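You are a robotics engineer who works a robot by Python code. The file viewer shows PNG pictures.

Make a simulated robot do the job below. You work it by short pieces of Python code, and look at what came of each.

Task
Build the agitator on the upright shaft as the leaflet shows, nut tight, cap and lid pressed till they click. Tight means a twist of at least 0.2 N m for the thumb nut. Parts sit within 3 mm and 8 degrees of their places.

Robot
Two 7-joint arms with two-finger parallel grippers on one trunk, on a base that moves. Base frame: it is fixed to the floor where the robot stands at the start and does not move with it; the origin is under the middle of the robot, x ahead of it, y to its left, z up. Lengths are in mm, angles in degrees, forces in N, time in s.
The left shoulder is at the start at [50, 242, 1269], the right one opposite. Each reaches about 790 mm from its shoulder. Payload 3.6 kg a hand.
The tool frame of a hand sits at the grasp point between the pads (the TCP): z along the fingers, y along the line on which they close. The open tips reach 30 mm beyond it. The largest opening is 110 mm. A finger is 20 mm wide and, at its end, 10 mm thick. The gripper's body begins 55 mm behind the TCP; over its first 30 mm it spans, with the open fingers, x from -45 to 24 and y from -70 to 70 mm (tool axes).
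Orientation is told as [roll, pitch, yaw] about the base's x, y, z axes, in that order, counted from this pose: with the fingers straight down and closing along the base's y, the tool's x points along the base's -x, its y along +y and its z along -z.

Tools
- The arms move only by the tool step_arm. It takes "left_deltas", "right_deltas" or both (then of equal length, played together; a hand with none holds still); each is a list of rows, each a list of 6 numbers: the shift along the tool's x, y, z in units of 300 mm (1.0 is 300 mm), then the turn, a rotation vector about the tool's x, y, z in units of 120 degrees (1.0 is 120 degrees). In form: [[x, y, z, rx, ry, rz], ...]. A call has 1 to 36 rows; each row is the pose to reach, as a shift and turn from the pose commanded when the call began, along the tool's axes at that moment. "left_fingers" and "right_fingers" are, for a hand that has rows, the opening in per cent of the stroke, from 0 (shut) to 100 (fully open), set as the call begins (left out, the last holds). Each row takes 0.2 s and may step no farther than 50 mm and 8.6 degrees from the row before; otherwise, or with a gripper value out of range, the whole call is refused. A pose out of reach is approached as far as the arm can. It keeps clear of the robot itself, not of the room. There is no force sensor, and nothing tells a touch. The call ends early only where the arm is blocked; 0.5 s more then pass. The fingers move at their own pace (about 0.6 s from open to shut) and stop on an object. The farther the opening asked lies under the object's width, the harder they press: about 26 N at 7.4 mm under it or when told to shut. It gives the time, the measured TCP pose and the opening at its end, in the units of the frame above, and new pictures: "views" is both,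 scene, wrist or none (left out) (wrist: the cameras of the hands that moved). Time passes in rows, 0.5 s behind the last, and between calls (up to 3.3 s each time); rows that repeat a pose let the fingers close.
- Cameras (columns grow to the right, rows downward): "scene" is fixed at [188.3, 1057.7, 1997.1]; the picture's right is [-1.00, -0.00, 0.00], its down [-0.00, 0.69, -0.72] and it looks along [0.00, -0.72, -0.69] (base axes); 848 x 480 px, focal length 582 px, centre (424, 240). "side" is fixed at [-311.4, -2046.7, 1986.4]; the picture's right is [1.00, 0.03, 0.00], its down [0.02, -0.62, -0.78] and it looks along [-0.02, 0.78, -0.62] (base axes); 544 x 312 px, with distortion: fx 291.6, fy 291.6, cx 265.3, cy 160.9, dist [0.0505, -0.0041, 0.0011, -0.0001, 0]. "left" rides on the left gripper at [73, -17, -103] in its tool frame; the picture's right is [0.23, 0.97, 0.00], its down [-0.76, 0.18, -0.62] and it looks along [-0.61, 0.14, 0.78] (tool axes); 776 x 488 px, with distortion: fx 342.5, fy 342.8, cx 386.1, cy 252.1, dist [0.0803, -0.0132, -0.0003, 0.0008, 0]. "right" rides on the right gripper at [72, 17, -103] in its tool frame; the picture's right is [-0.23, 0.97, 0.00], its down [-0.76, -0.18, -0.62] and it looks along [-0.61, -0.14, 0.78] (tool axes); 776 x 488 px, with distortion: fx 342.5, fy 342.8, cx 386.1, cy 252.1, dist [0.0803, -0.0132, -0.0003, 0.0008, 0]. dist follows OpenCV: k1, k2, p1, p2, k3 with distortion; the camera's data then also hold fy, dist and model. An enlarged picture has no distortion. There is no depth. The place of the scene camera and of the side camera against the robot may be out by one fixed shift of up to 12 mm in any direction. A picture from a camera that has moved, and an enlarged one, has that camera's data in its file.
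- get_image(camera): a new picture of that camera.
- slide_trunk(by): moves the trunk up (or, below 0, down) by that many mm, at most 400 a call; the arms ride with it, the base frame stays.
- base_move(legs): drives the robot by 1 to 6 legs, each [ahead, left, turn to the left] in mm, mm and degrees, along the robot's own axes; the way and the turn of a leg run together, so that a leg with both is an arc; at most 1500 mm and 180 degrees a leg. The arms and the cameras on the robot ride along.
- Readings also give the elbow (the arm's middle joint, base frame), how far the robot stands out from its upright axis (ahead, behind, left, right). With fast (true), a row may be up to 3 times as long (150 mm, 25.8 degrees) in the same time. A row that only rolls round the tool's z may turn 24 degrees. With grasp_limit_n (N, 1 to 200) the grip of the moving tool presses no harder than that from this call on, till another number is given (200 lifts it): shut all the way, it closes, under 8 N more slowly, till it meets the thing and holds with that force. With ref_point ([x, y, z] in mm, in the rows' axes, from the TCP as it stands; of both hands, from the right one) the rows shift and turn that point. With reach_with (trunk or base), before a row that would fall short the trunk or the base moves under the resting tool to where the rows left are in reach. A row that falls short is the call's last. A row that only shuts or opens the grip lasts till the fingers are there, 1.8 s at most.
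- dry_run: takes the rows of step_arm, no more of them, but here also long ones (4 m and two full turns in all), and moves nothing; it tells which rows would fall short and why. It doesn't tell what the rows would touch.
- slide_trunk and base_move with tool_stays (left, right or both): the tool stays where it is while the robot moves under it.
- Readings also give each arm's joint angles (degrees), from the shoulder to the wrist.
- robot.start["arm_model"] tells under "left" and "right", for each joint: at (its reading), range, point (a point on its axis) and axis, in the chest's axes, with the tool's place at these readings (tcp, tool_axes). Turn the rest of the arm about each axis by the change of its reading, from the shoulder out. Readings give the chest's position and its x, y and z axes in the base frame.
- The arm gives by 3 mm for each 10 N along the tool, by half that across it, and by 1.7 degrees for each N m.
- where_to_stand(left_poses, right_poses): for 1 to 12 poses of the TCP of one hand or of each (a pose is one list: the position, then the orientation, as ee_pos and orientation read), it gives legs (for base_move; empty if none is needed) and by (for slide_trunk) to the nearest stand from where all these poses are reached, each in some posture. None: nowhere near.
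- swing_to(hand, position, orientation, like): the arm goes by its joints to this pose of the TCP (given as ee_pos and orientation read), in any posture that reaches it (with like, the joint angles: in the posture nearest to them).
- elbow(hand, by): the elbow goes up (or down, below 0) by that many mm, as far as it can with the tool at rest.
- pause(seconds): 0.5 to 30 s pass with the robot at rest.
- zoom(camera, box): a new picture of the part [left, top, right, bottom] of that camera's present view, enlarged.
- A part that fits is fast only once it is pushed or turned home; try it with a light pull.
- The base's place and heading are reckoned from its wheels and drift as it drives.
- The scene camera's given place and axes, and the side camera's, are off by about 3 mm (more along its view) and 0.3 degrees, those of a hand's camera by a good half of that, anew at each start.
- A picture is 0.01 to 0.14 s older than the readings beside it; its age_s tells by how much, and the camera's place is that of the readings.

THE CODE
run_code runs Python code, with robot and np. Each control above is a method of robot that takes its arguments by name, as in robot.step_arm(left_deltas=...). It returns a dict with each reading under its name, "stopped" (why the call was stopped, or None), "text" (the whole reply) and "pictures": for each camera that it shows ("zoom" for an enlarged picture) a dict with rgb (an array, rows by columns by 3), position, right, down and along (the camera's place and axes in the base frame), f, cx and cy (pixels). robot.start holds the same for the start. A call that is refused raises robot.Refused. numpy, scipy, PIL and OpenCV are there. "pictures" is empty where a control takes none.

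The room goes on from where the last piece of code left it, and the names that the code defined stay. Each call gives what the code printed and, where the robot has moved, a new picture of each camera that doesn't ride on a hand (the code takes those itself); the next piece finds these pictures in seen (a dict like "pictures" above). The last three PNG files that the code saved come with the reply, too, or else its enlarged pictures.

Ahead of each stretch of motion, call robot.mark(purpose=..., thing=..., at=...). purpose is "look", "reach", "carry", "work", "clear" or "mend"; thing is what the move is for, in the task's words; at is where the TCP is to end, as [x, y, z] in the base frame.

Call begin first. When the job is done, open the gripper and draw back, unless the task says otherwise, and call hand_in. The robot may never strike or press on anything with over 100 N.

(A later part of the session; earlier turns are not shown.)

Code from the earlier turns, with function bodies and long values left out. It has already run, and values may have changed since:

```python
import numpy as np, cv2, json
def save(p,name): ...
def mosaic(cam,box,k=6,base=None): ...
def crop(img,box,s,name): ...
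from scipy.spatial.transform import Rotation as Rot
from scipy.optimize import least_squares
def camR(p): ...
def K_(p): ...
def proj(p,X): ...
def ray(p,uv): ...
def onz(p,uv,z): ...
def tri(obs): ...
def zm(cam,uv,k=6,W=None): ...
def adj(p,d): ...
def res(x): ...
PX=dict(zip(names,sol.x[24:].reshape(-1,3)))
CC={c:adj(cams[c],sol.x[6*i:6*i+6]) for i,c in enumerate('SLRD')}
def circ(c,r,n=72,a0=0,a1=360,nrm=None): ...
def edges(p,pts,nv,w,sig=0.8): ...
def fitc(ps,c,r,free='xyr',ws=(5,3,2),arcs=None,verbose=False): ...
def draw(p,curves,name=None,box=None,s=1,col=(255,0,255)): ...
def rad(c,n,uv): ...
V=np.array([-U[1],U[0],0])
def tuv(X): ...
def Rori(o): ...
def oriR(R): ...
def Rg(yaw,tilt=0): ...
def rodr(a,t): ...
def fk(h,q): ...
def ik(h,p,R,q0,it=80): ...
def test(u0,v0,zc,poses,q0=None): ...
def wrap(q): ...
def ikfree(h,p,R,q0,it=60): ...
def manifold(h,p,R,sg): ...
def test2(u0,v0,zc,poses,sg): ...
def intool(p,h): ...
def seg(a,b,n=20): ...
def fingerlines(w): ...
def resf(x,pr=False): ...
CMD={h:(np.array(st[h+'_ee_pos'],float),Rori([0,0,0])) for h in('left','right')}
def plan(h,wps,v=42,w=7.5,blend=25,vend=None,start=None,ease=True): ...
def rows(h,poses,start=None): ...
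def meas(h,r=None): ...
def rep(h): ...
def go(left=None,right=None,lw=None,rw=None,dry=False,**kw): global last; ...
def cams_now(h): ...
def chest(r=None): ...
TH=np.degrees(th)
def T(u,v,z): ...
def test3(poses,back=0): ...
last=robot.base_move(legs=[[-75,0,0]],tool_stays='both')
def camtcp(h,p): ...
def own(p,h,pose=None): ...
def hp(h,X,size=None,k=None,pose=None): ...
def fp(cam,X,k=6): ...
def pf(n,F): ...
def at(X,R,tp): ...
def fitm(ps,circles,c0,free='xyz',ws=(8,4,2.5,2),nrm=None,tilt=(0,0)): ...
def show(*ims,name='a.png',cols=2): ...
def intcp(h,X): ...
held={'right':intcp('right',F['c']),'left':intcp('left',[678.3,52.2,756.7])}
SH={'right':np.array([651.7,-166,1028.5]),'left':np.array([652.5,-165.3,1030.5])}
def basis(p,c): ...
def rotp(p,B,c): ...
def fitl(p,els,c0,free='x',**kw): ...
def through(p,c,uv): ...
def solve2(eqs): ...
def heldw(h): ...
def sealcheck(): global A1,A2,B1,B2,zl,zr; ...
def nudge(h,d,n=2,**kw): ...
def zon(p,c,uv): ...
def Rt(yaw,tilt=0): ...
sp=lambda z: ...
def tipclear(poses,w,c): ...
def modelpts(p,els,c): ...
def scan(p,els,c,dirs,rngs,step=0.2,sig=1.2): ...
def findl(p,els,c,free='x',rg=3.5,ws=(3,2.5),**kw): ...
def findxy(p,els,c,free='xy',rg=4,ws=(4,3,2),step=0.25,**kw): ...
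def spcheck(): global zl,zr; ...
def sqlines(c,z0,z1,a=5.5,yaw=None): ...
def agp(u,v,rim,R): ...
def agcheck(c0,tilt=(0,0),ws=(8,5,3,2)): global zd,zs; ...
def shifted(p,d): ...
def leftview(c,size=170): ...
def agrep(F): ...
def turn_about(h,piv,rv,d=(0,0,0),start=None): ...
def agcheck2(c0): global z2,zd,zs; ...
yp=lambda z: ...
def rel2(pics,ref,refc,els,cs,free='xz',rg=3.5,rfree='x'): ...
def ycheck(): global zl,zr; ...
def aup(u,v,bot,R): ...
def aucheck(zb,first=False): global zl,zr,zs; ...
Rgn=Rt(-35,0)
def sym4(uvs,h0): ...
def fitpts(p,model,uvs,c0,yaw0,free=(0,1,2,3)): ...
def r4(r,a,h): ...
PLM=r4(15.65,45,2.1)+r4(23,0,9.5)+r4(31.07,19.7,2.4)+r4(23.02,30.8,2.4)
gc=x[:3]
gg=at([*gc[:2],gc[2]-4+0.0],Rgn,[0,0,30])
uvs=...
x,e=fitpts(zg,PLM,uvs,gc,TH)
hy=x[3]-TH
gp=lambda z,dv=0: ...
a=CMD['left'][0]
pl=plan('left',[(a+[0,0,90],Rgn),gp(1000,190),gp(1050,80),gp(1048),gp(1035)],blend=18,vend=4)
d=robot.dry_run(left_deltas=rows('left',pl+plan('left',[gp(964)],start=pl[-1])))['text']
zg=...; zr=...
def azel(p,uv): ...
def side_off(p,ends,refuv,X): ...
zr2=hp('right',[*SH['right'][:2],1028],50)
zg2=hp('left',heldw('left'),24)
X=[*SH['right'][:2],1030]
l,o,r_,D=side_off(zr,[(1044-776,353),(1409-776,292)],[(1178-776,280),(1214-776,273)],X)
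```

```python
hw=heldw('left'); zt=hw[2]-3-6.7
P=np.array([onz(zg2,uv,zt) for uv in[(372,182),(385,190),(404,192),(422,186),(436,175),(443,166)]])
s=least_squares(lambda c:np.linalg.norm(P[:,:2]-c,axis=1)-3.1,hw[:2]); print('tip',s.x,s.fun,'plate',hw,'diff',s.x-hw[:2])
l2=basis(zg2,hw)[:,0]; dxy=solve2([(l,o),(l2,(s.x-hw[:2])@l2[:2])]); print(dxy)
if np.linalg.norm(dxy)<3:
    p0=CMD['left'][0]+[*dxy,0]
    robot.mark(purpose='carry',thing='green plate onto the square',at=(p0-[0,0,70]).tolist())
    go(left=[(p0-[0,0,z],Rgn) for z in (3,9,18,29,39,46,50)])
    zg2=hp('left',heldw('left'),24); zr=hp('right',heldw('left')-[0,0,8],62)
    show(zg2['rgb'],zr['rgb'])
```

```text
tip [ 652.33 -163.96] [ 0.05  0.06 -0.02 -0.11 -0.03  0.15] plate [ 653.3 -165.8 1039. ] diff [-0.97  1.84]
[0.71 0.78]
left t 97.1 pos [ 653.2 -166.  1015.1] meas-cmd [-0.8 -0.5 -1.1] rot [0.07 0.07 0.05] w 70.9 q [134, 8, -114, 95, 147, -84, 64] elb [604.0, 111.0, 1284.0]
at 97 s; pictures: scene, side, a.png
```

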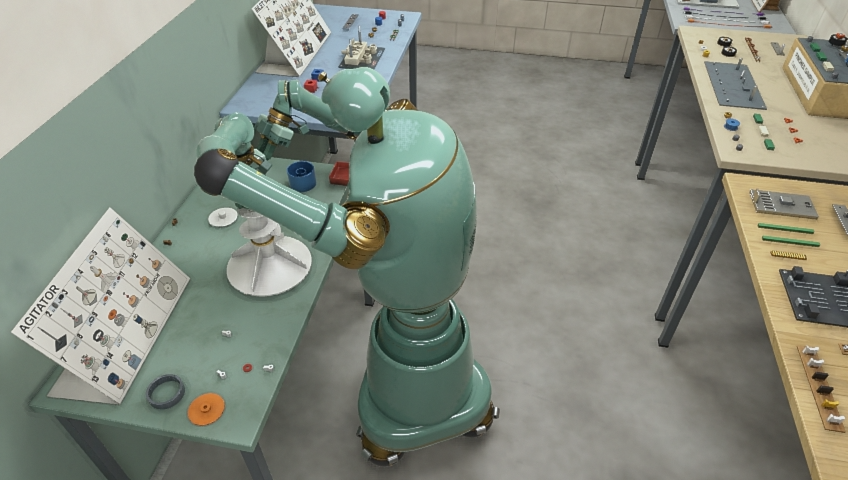

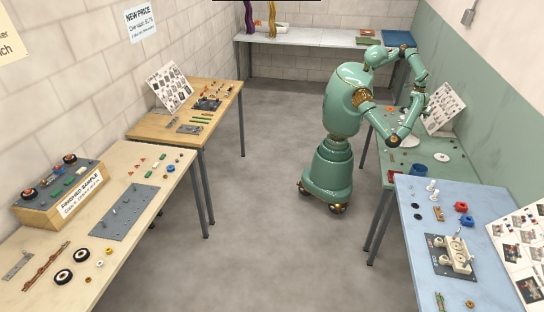

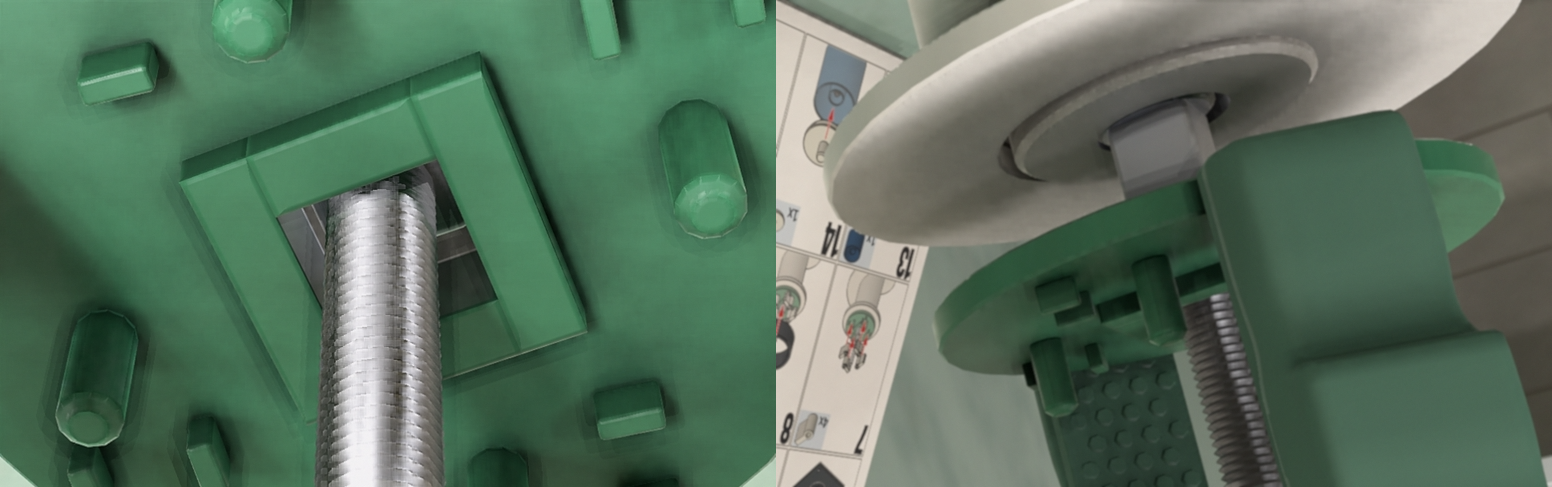

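```python
hw=heldw('left')
uvs=[(180,182),(484,73),(588,331),(307,423),(703,205),(87,424),(249,30),(118,82),(630,416)]
x,e=fitpts(zg2,PLM,uvs,hw,TH,free=(0,1,3)); print('plate',x,x[3]-TH,e)
A=findl(zg2,[dict(r=3.9,side=(8,24),fr=1)],[*hw[:2],hw[2]],rg=2); pf('thread',A); print(A['d'])
e1=(A['B'][:,0],(A['c']-x[:3])@A['B'][:,0])
X=[*SH['right'][:2],985]
l,o,r_,D=side_off(zr,[(934-776,318),(1504-776,188)],[(1114-776,160),(1210-776,128)],X); print(l,o,r_,D)
print('rim tube',side_off(zr,[(934-776,318),(1504-776,188)],[(1012-776,160),(1317-776,62)],X)[1])
dxy=solve2([e1,(l,o)]); print(e1[1],dxy)
show(draw(zg2,A['curves']+sqlines(A['c'],hw[2]-12,hw[2]-6.5)),draw(zr,sqlines(SH['right'],962,981)))
```

```text
plate [ 654.14 -165.13  989.    -10.36] 0.18245429311494732 6.62402858352516
thread c [ 654.28 -164.59  989.  ] tilt [0. 0.] r,dz [[3.88, 0.0]] med 0.38 inl 40 / 47
[0.01 0.   0.  ]
[-0.92  0.4   0.  ] -0.32790782966532905 35.54375246884324 252.1509929023848
rim tube 0.29618584891780636
0.5292407252766294 [0.5  0.31]
at 97 s; pictures: a.png
```

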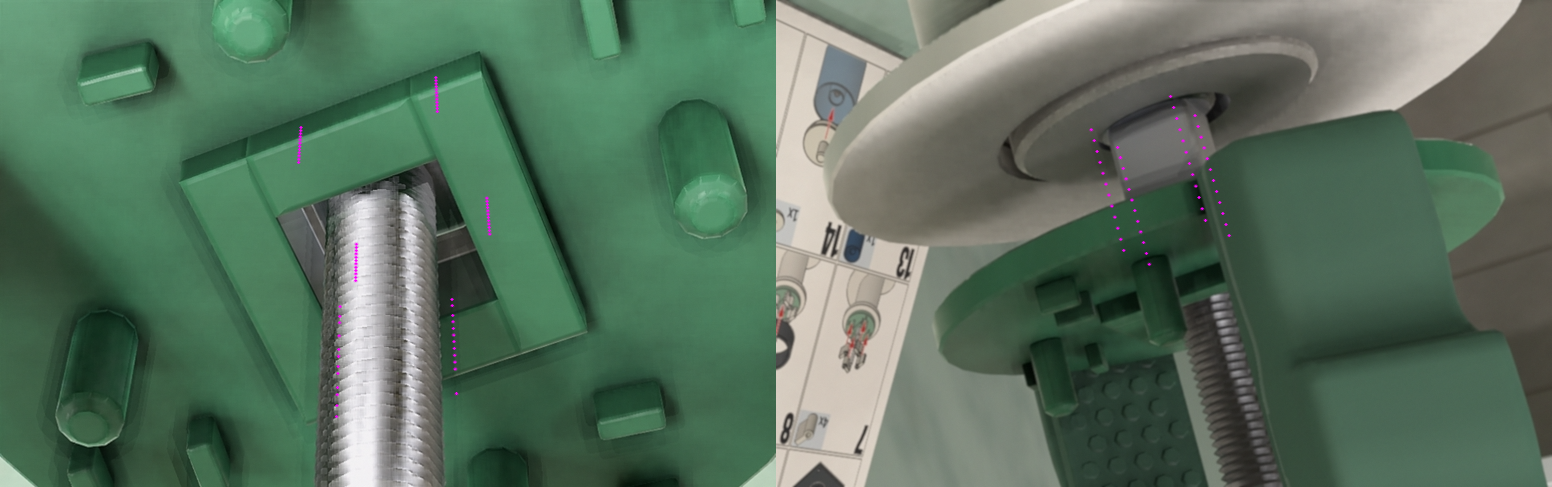

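```python
def az_off(p,refuv,X):
    b=np.mean([azel(p,e)[0] for e in refuv]); d=np.asarray(X)-p['position']; D=np.hypot(*d[:2]); return basis(p,X)[:,0],(b-np.arctan2(d[1],d[0]))*D
print(az_off(zg2,[(321,330),(440,330)],x[:3]),az_off(zg2,[(317,480),(443,480)],x[:3]))
crop(zg2['rgb'],[250,130,530,370],4,'a.png')
```

```text
(array([0.54, 0.84, 0.  ]), np.float64(-0.5166983010504046)) (array([0.54, 0.84, 0.  ]), np.float64(-0.5216460889266602))
at 97 s; pictures: a.png
```

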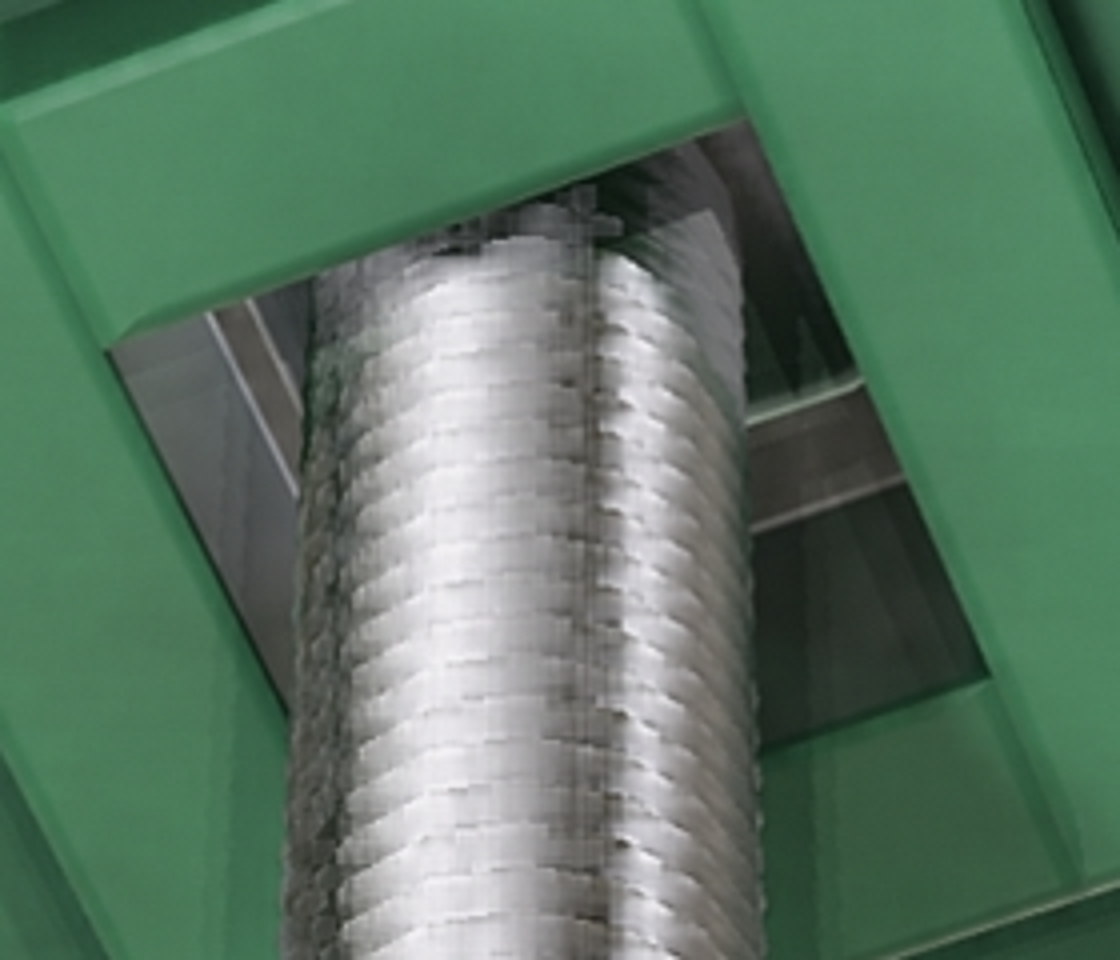

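```python
dxy=solve2([(np.array([0.54,0.84,0]),-0.52),(l,-0.25)]); print(dxy)
p0=CMD['left'][0]+[*dxy,0]
go(left=[(p0-[0,0,z],Rgn) for z in (0.5,2,4,6,8)])
zg2=hp('left',heldw('left'),24); zr=hp('right',heldw('left')-[0,0,4],62)
show(zg2['rgb'],zr['rgb'])
```

```text
[ 0.   -0.62]
left t 98.4 pos [ 652.5 -167.6 1006.6] meas-cmd [-1.5 -1.5 -1.6] rot [0.   0.   0.05] w 70.9 q [134, 8, -115, 96, 146, -84, 64] elb [606.0, 105.0, 1280.0]
at 98 s; pictures: scene, side, a.png
```

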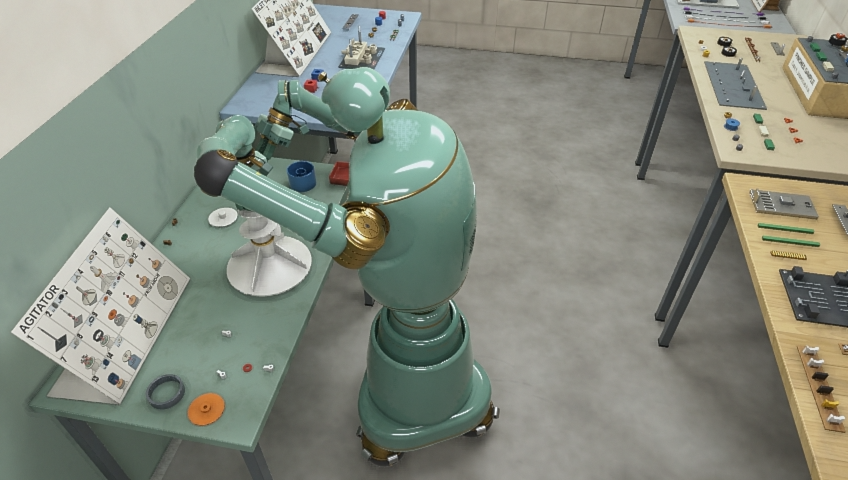

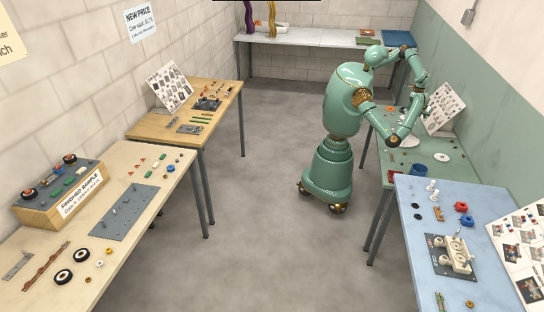

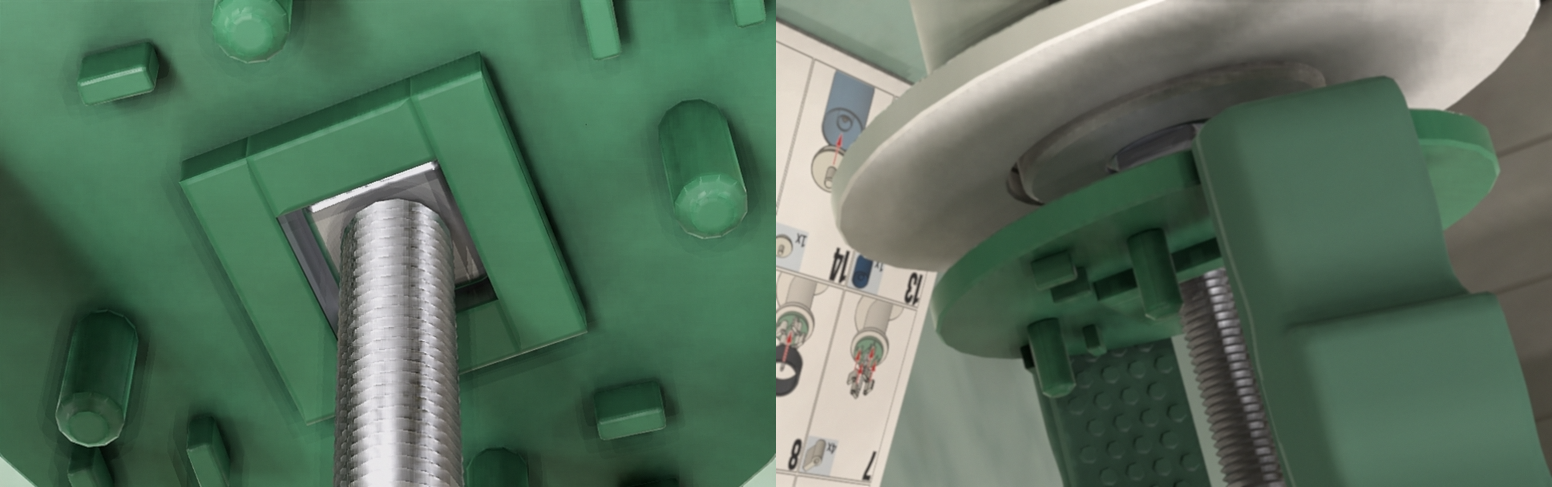

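```python
p0=CMD['left'][0]+[0.1,0.3,0]
go(left=[(p0-[0,0,z],Rgn) for z in (4,8,11,13)])
zg2=hp('left',heldw('left'),24); zr=hp('right',heldw('left')-[0,0,2],62)
show(zg2['rgb'],zr['rgb'])
```

```text
left t 99.7 pos [ 651.9 -167.7  994.5] meas-cmd [-2.2 -1.9 -0.7] rot [0.   0.   0.05] w 70.9 q [132, 8, -115, 96, 144, -82, 64] elb [610.0, 103.0, 1273.0]
at 100 s; pictures: scene, side, a.png
```

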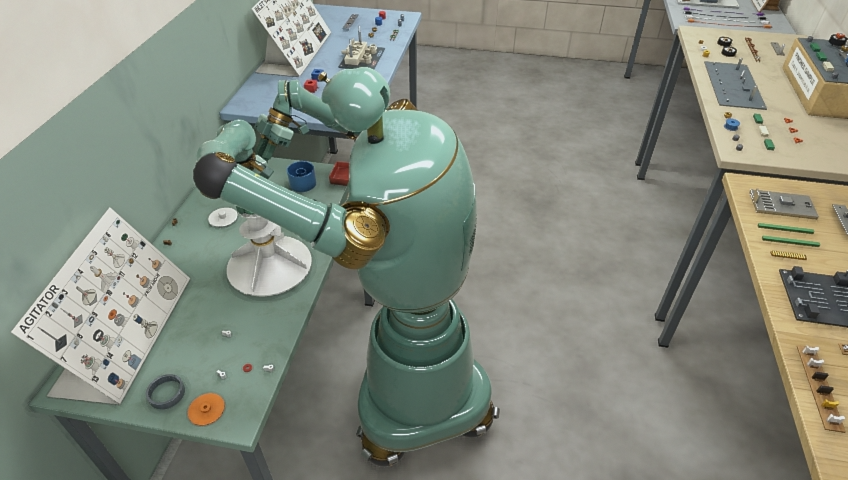

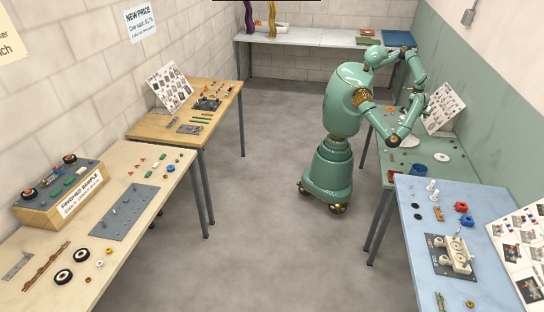

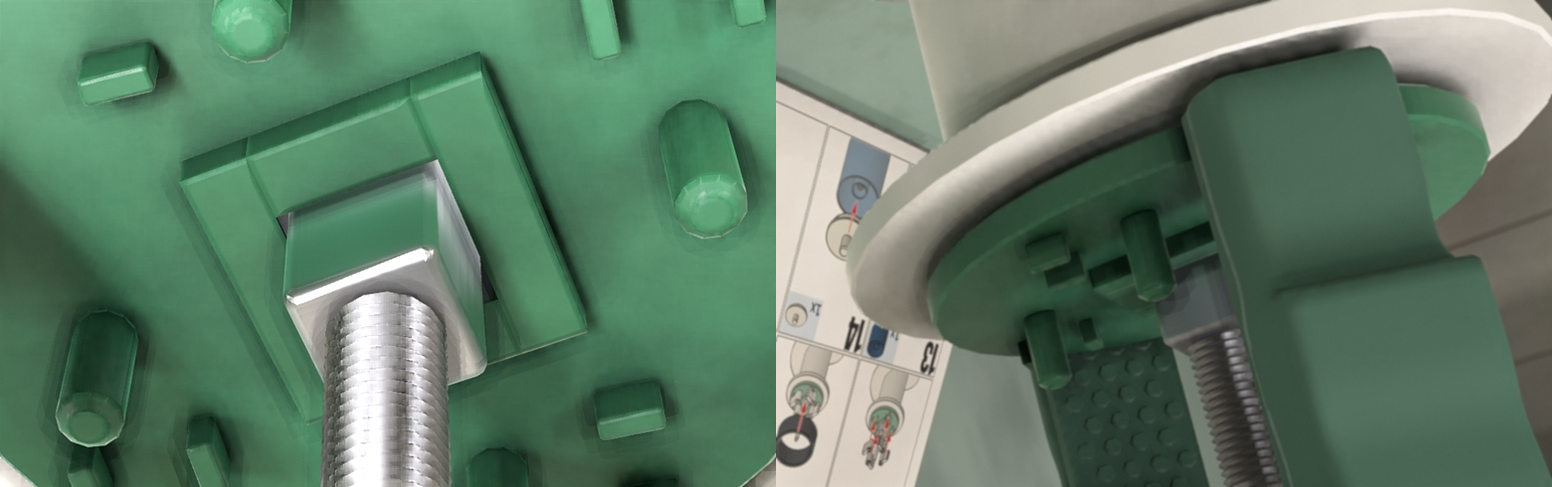

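```python
robot.mark(purpose='clear',thing='green plate',at=CMD['left'][0].tolist())
go(left=[CMD['left']],lw=84)
zg=hp('left',heldw('left'),50); zr=hp('right',heldw('left')-[0,0,2],62)
PD={}
for n,uv in dict(p1=(1164,777),p2=(553,1391),p3=(528,1629),p4=(803,1601)).items():
    d=onz(CC['S'],uv,PX[n][2])-PX[n]; PD[n]=np.degrees(np.arctan2(d[1],d[0]))-TH; print(n,np.linalg.norm(d).round(1),PD[n].round(1))
show(draw(zg,[np.array(PLM)@Rot.from_euler('z',TH,degrees=True).as_matrix().T+heldw('left')]),zr['rgb'])
```

```text
left t 100.2 pos [ 652.3 -167.2  995.3] meas-cmd [-1.8 -1.4  0.1] rot [0.07 0.07 0.05] w 84.1 q [132, 8, -115, 96, 144, -82, 64] elb [606.0, 107.0, 1271.0]
p1 18.1 16.0
p2 17.1 1.9
p3 15.6 -19.8
p4 17.5 10.9
at 100 s; pictures: scene, side, a.png
```

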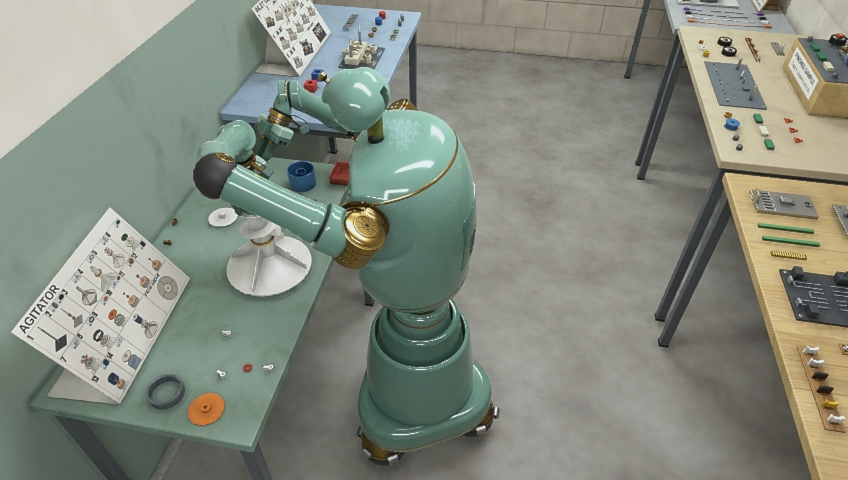

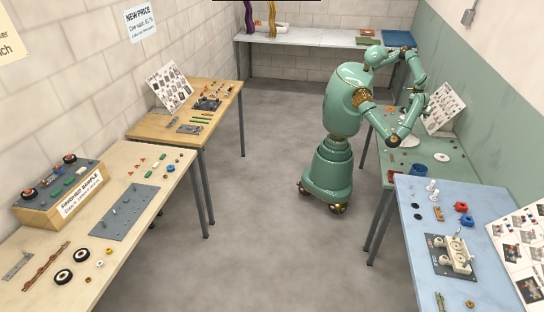

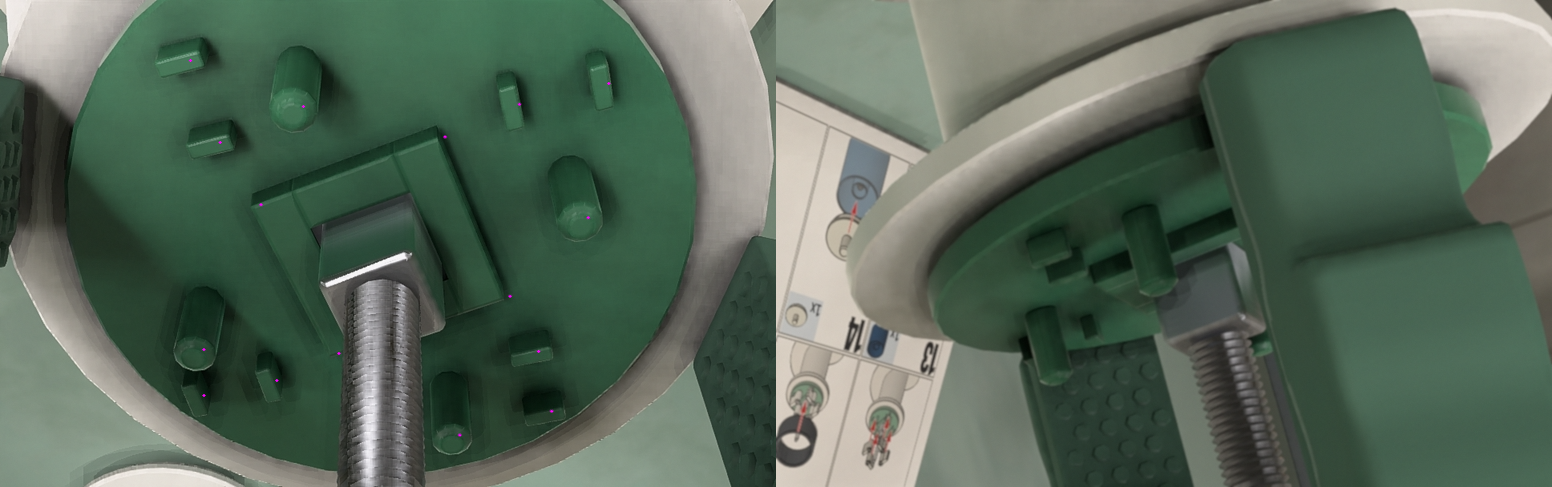

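```python
uvs=[(252,205),(438,139),(506,299),(294,106),(579,220),(451,438),(194,351),(182,62),(601,85),(544,412),(212,143),(511,106),(532,352),(269,382)]
x,e=fitpts(zg,PLM,uvs,heldw('left'),TH); print('plate',x,x[3]-TH,e); PLT=x.copy()
def dirv(yaw): return np.array([np.cos(np.radians(TH+yaw)),np.sin(np.radians(TH+yaw)),0])
PW={n:PX[n]+np.array([2,-6.3,0.8]) for n in('p2','p3','p4')}
def pawl_pose(c,yaw,ztip): return at([*(np.asarray(c)+dirv(yaw)*17.3)[:2],ztip],Rt(yaw),[0,0,30])
a,Ra=CMD['left']; hov=pawl_pose(PW['p2'],PD['p2'],719.5+36)
pl=plan('left',[(a+[0,0,72]-dirv(-35)*15,Ra),(a+[0,0,72]+V*70,Rt(-28)),(T(25,215,930),Rt(-8)),(hov[0]+[0,0,40],hov[1]),hov],blend=18,vend=6)
print(tipclear(pl,84,SH['left']),[round(p[2]-30) for p,R in pl])
d=robot.dry_run(left_deltas=rows('left',pl))['text']; print(d,len(pl))
if 'every row' in d:
    robot.mark(purpose='reach',thing='first white pawl',at=hov[0].tolist())
    go(left=pl)
    zp=hp('left',PW['p2']+dirv(PD['p2'])*5-[0,0,4],32); zr=hp('right',PLT[:3]-[0,0,2],62)
    show(zp['rgb'],zr['rgb'])
```

```text
plate [ 653.6  -166.03  968.52  -10.68] -0.132804929192055 3.410385250362708
[42, 41, 27, 21, 43, 70, 98, 127, 156, 177, 190, 203, 208, 208, 208, 208] [980, 1011, 1037, 1036, 1014, 988, 962, 936, 910, 877, 841, 807, 784, 770, 761, 756]
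every row is in reach 16
left t 103.7 pos [733.2  82.2 783.9] meas-cmd [-1.8 -1.9 -1.6] rot [ 0.44  0.24 -0.06] w 84.1 q [106, 45, -125, 100, 106, -69, 76] elb [607.0, 292.0, 1128.0]
at 104 s; pictures: scene, side, a.png
```

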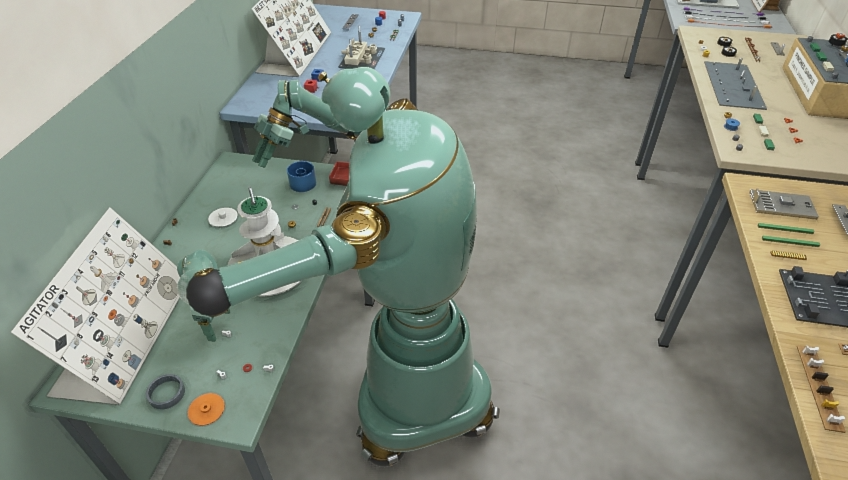

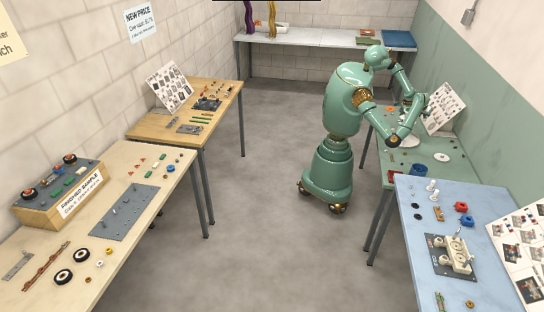

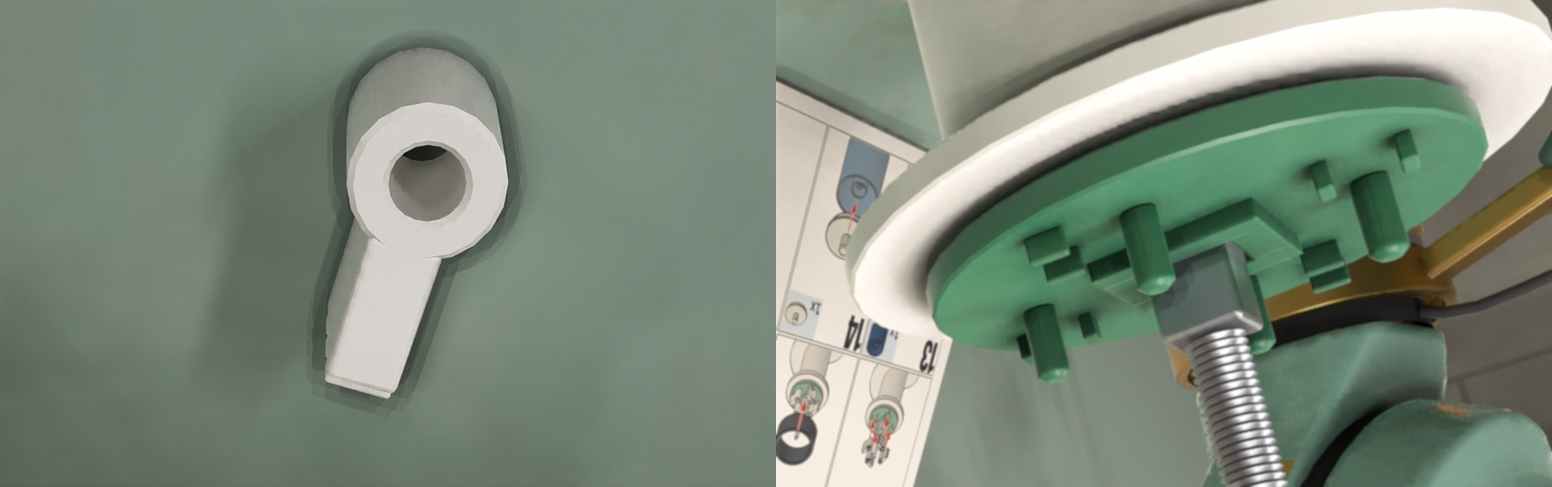

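```python
def Rz(a): return Rot.from_euler('z',a,degrees=True).as_matrix()
def arcp(c,r,a0,a1,n):
    a=np.radians(np.linspace(a0,a1,n)); return np.c_[r*np.cos(a),r*np.sin(a),0*a]+c,np.c_[-np.sin(a),np.cos(a),0*a]
def linp(a,b,n):
    a=np.array(a,float);b=np.array(b,float); return np.linspace(a,b,n),np.tile((b-a)/np.linalg.norm(b-a),(n,1))
def join(*L): return np.vstack([l[0] for l in L]),np.vstack([l[1] for l in L])
def poseM(x): return Rot.from_rotvec(np.radians([x[4],x[5],0])).as_matrix()@Rz(x[3])
def fitpoly(p,M,x0,free=(0,1,3),ws=(8,5,3,2),sig=1.0):
    x=np.zeros(6); x[:len(x0)]=x0; free=list(free); P,Tg=M
    W=lambda x,P: P@poseM(x).T+x[:3]
    for w in ws:
        q=proj(p,W(x,P)); tg=proj(p,W(x,P+0.01*Tg))-q; nv=np.c_[tg[:,1],-tg[:,0]]; nv/=np.linalg.norm(nv,axis=1)[:,None]
        e,ok,s=edges(p,q,nv,w,sig)
        def f(v):
            y=x.copy(); y[free]=v; return ((proj(p,W(y,P[ok]))-e[ok])*nv[ok]).sum(1)
        s=least_squares(f,x[free],loss='cauchy',f_scale=1.0); x[free]=s.x
    return dict(x=x,med=round(float(np.median(np.abs(s.fun))),2),inl=int((np.abs(s.fun)<1.5).sum()),n=len(P),curves=[W(x,P[ok])])
def scanpoly(p,M,x0,rg=4,step=0.25,yaws=(0,),sig=1.5,dirs=((1,0,0),(0,1,0))):
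    edges(p,np.array([[5.,5]]),np.array([[1.,0]]),2,sig); g=p['_g%.1f'%sig]; H,W_=g.shape[:2]; best=(-1,None)
    smp=lambda xy: g[np.clip(np.round(xy[...,1]).astype(int),0,H-1),np.clip(np.round(xy[...,0]).astype(int),0,W_-1)]
    o=np.arange(-rg,rg+1e-6,step); oo=np.array([(a,b) for a in o for b in o]); dirs=np.array(dirs,float)
    for dy in yaws:
        x=np.zeros(6); x[:len(x0)]=x0; x[3]+=dy; P=M[0]@poseM(x).T+x[:3]; Tg=M[1]@poseM(x).T
        q=proj(p,P); tg=proj(p,P+0.01*Tg)-q; nv=np.c_[tg[:,1],-tg[:,0]]; nv/=np.linalg.norm(nv,axis=1)[:,None]
        J=[proj(p,P+d)-q for d in dirs]; qq=q+oo[:,0,None,None]*J[0]+oo[:,1,None,None]*J[1]
        s=np.sqrt(np.linalg.norm(smp(qq+2*nv)-smp(qq-2*nv),axis=-1)).mean(1); i=s.argmax()
        if s[i]>best[0]: x[:3]+=oo[i]@dirs; best=(s[i],x)
    return best[1]
c=onz(zp,(428,180),733.3); yw=np.degrees(np.arctan2(*(onz(zp,(361,386),733.3)-c)[1::-1]))
F=fitm(zp,[dict(r=6.2,fr=1,arcs=[(-140,140)]),dict(r=3.2,fr=1,arcs=[(-90,90)]),dict(r=6.2,dz=-14,fz=1,arcs=[(-60,60)])],c,'xy',ws=(6,4,3)); pf('pawl',F)
for uv in[(371,239),(441,257),(326,374),(397,390),(325,382),(389,398)]: print((Rz(yw).T@(onz(zp,uv,733.3)-F['c'])).round(2))
print(yw-TH)
```

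```text
pawl c [716.3   88.25 733.3 ] tilt [0. 0.] r,dz [[6.13, 0.0], [3.33, 0.0], [6.2, -12.57]] med 0.35 inl 260 / 280
[ 5.42 -2.81  0.  ]
[5.25 2.85 0.  ]
[17.31 -3.02  0.  ]
[17.01  2.91  0.  ]
[18.01 -2.9   0.  ]
[17.87  2.5   0.  ]
-1.7398181575885179
at 104 s; pictures: none, as the robot has not moved
```

```python
PAWL=join(arcp([0,0,0],6.15,40,320,60),arcp([0,0,0],3.33,0,350,24),linp([6.5,2.92,0],[17,2.92,0],24),linp([6.5,-2.92,0],[17,-2.92,0],24))
def find_pawl(h,c,yaw):
    z=hp(h,np.asarray(c)+dirv(yaw)*5-[0,0,4],32)
    x=scanpoly(z,PAWL,[*c,TH+yaw],rg=5,step=0.2,yaws=np.arange(-10,11,2.)); F=fitpoly(z,PAWL,x,ws=(5,3,2))
    print('pawl',F['x'][:3],'yaw',round(F['x'][3]-TH,1),F['med'],F['inl'],'/',F['n']); return F,z
F,zp=find_pawl('left',[716.3,88.25,733.3],-1.7); im1=draw(zp,F['curves'])
c,yw=F['x'][:3],F['x'][3]-TH
g=pawl_pose(c,yw,733.3-8.5)
robot.mark(purpose='reach',thing='first white pawl',at=g[0].tolist())
go(left=plan('left',[g],v=12,vend=3),lw=18)
zp=hp('left',c-[0,0,3],24)
BOSS=join(arcp([0,0,0],6.15,60,300,60),arcp([0,0,0],3.33,0,350,24))
x=scanpoly(zp,BOSS,[*c,TH+yw],rg=3,step=0.1); F=fitpoly(zp,PAWL,x,ws=(5,3,2)); print(F['x'],F['med'],intcp('left',F['x'][:3]))
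show(im1,draw(zp,F['curves']))
```

```text
pawl [716.29  88.26 733.3 ] yaw -1.9 0.46 112 / 132
left t 105.4 pos [731.5  84.3 755.1] meas-cmd [-1.7 -0.2  0.3] rot [ 0.14  0.17 -0.12] w 43.7 q [102, 44, -124, 98, 103, -66, 72] elb [606.0, 289.0, 1111.0]
[716.59  87.85 733.3  -12.21   0.     0.  ] 0.43 [16.92 -0.34 21.5 ]
at 106 s; pictures: scene, side, a.png
```

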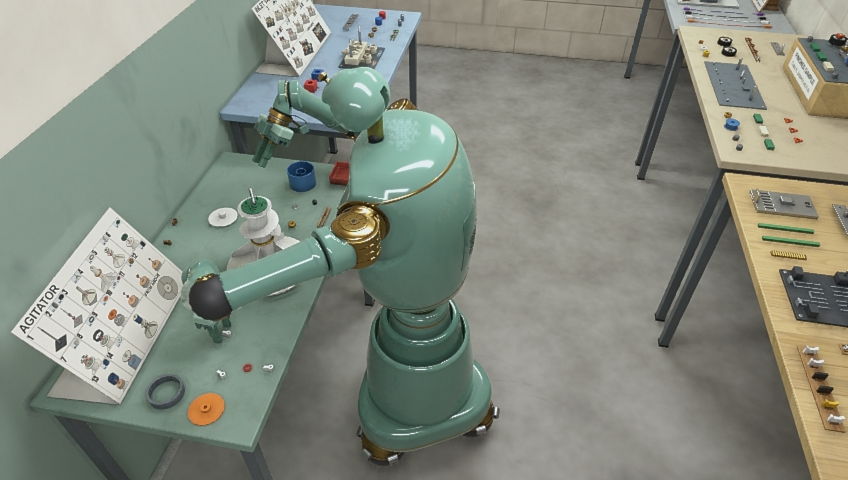

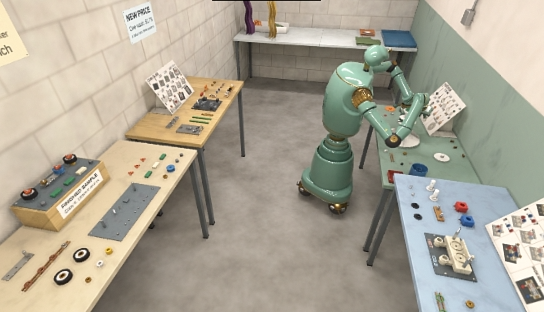

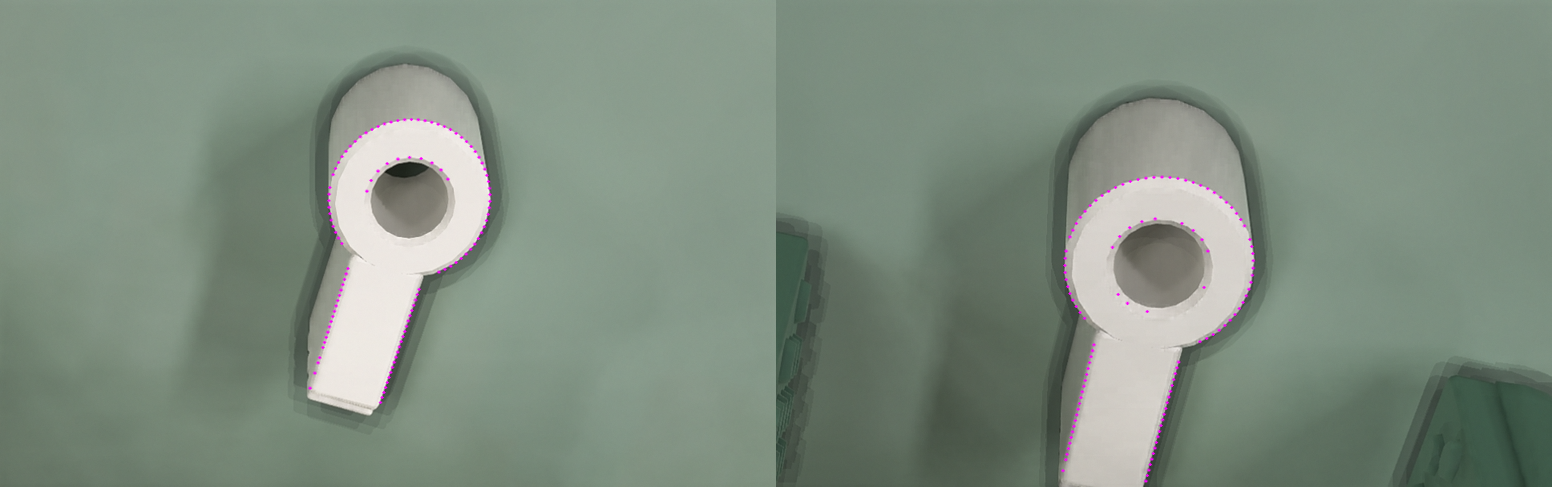

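```python
go(left=[CMD['left']],lw=0)
if last['left_gripper_width']>8: go(left=[CMD['left']],lw=0)
def inhand_pawl(h,tp=(17,0,21.5)):
    p,R=CMD[h]; c=p+R@np.array(tp); z=hp(h,c-[0,0,3],24); yaw=np.degrees(np.arctan2(-R[1,0],-R[0,0]))
    F=findxy(z,[dict(r=6.15,arcs=[(-115,115)]),dict(r=3.0,arcs=[(0,360)],dz=-0.35),dict(r=6.15,dz=-12.7,arcs=[(-70,70)],fz=1),dict(r=6.15,side=(-11,-2))],c,'xy',rg=2,step=0.1,ws=(5,3,2)); pf('held',F)
    print('in tool',intcp(h,F['c'])); return F,z
F,zp=inhand_pawl('left'); show(draw(zp,F['curves'],s=1.5))
```

```text
left t 107.2 pos [731.8  82.1 753.8] meas-cmd [-1.4 -2.4 -1. ] rot [ 0.    0.   -0.02] w 5.1 q [102, 44, -124, 98, 102, -65, 72] elb [606.0, 289.0, 1111.0]
held c [716.71  88.29 733.3 ] tilt [0. 0.] r,dz [[6.15, 0.0], [3.0, -0.35], [6.15, -13.03], [6.15, 0.0]] med 0.49 inl 289 / 324
in tool [16.91  0.12 21.5 ]
at 107 s; pictures: scene, side, a.png
```

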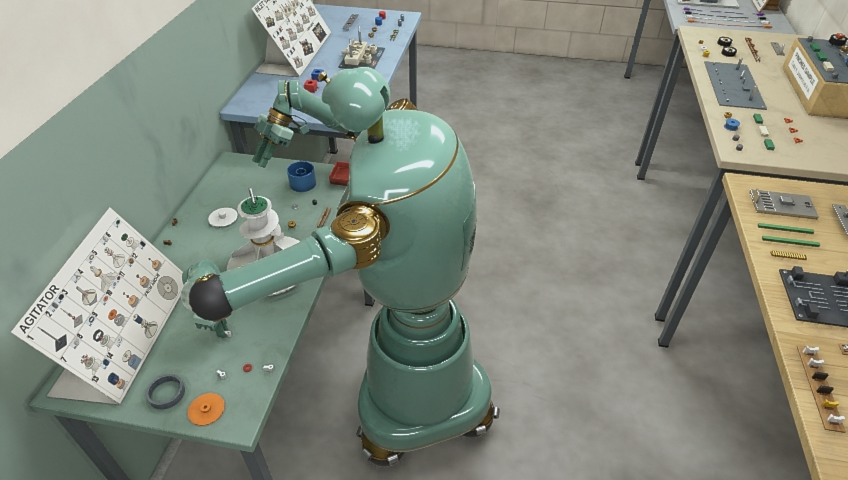

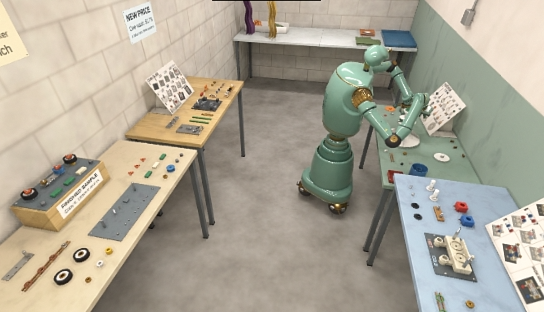

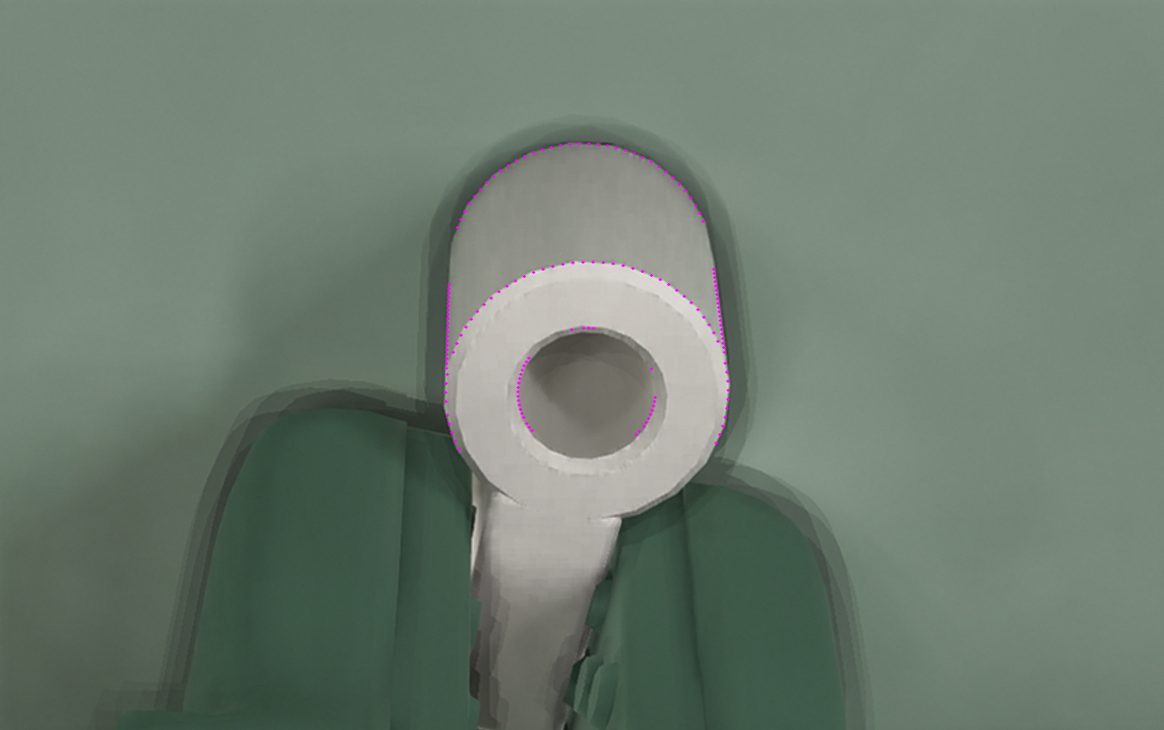

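```python
held['left']=intcp('left',F['c'])
def pinpos(phi,P=None):
    P=PLT if P is None else P; return P[:3]+Rz(P[3]+phi)@np.array([23,0,9.5])
def pawl_at(h,phi,gap,P=None,tail=82.3,yaw=None):
    P=PLT if P is None else P
    R=Rg(P[3]+phi+tail if yaw is None else yaw); return at(pinpos(phi,P)+[0,0,gap+13],R,held[h])
a,Ra=CMD['left']; tg=pawl_at('left',270,7)
pl=plan('left',[(a+[0,0,80],Ra),(T(25,170,1010),tg[1]),(T(20,70,1078),tg[1]),(tg[0]*[1,1,0]+[0,0,1078],tg[1]),tg],blend=14,vend=4)
print(tipclear(pl,6,SH['left']),[round(p[2]-34.5) for p,R in pl])
d=robot.dry_run(left_deltas=rows('left',pl+plan('left',[pawl_at('left',270,-9)],start=tg)))['text']; print(d,len(pl))
if 'every row' in d:
    robot.mark(purpose='carry',thing='first white pawl to its pin',at=tg[0].tolist())
    go(left=pl)
    zp=hp('left',pinpos(270)+[0,0,3],40); zr=hp('right',pinpos(270)+[0,0,3],40)
    show(zp['rgb'],zr['rgb'])
```

```text
[247, 247, 243, 226, 208, 191, 173, 150, 117, 84, 48, 10, 10, 13, 13, 13, 13, 13] [736, 768, 808, 844, 880, 916, 952, 984, 1006, 1029, 1043, 1044, 1043, 1020, 1005, 995, 989, 985]
every row is in reach 18
left t 111.0 pos [ 662.9 -195.2 1019.1] meas-cmd [-2.4 -1.1 -0.4] rot [ 0.09 -0.03  0.08] w 5.1 q [132, 4, -113, 87, 148, -88, 91] elb [605.0, 82.0, 1274.0]
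at 111 s; pictures: scene, side, a.png
```

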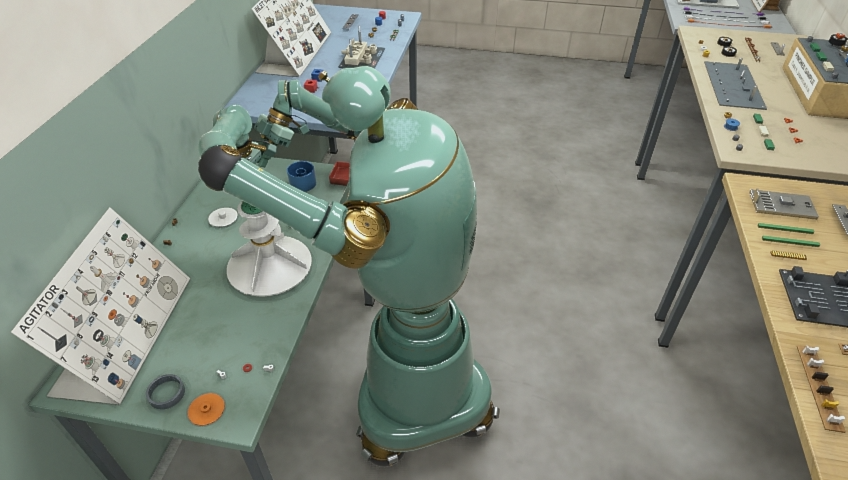

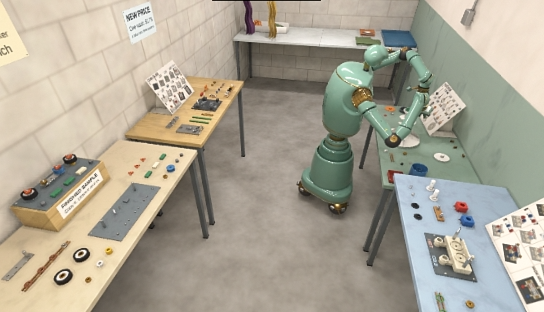

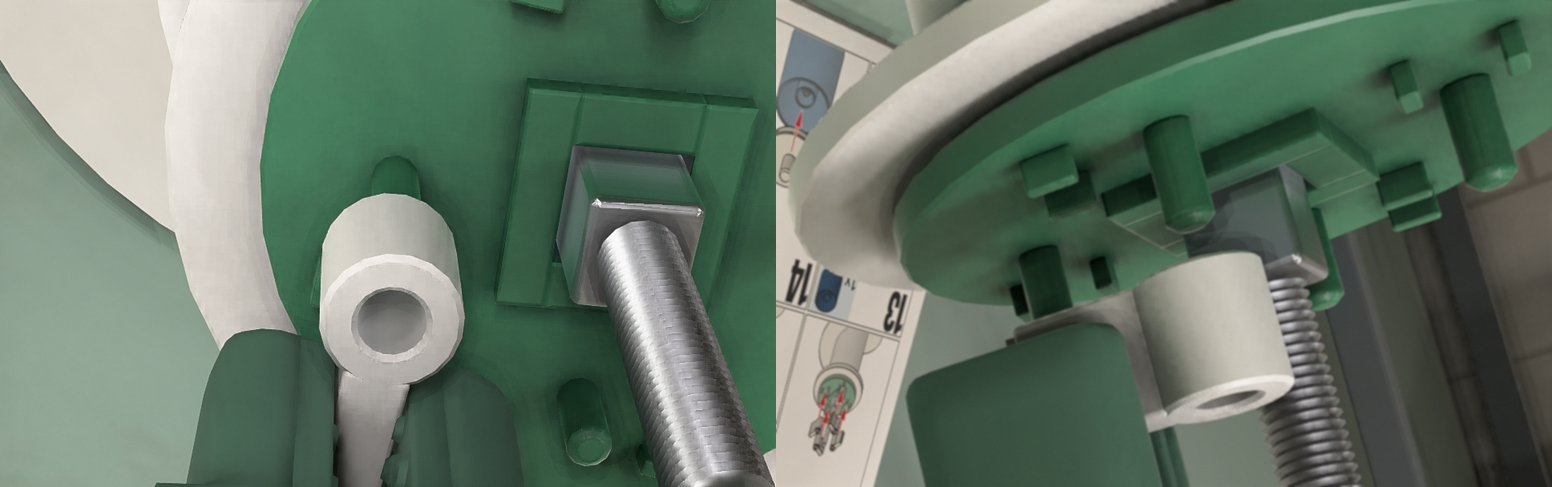

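```python
pin=pinpos(270)
def off2(p,a,b,X):
    D=np.linalg.norm((np.asarray(X)-p['position'])[:2]); return basis(p,X)[:,0],(np.mean([azel(p,e)[0] for e in a])-np.mean([azel(p,e)[0] for e in b]))*D
e1=off2(zp,[(371,182),(419,182)],[(319,318),(465,316)],pin); e2=off2(zr,[(1163-776,213),(1213-776,203)],[(1135-776,295),(1263-776,265)],pin)
print(e1,e2,solve2([e1,e2]))
PIN=[dict(r=2.5,side=(-8.5,-2))]; PINO=[dict(r=2.5,side=(-9,-6)),dict(r=2.5,dz=-9.5,arcs=[(-70,70)])]
BO=[dict(r=6.15,side=(-11,-2))]; BOO=[dict(r=6.15,arcs=[(-115,115)]),dict(r=6.15,dz=-13,arcs=[(-70,70)])]
d,o=rel2([zp,zr],[PINO,PIN],[pin,pin+[0,0,-1.5]],[BOO,BO],[heldw('left'),heldw('left')+[0,0,-1.5]],'x',3,'x')
D=np.linalg.norm((pin-zr['position'])[:2]); print('gap',D*(np.tan(azel(zr,(1199-776,280))[1])-np.tan(azel(zr,(1191-776,222))[1])))
```

```text
(array([0.03, 1.  , 0.  ]), np.float64(0.9868010155734986)) (array([-0.91,  0.42,  0.  ]), np.float64(0.8082352248897987)) [-0.42  1.  ]
 ref c [ 649.36 -187.79  978.02] tilt [0. 0.] r,dz [[2.5, 0.0], [2.5, -9.5]] med 0.48 inl 65 / 86
 part c [ 649.33 -188.72  998.02] tilt [0. 0.] r,dz [[6.15, 0.0], [6.15, -13.0]] med 0.49 inl 168 / 180
 ref c [ 651.53 -189.66  976.52] tilt [0. 0.] r,dz [[2.5, 0.0]] med 0.69 inl 43 / 60
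 part c [ 648.21 -188.11  996.52] tilt [0. 0.] r,dz [[6.15, 0.0]] med 0.3 inl 46 / 50
lat [0.93, -3.66] shift [4.48 0.86]
gap 6.163122371963858
at 111 s; pictures: a.png
```

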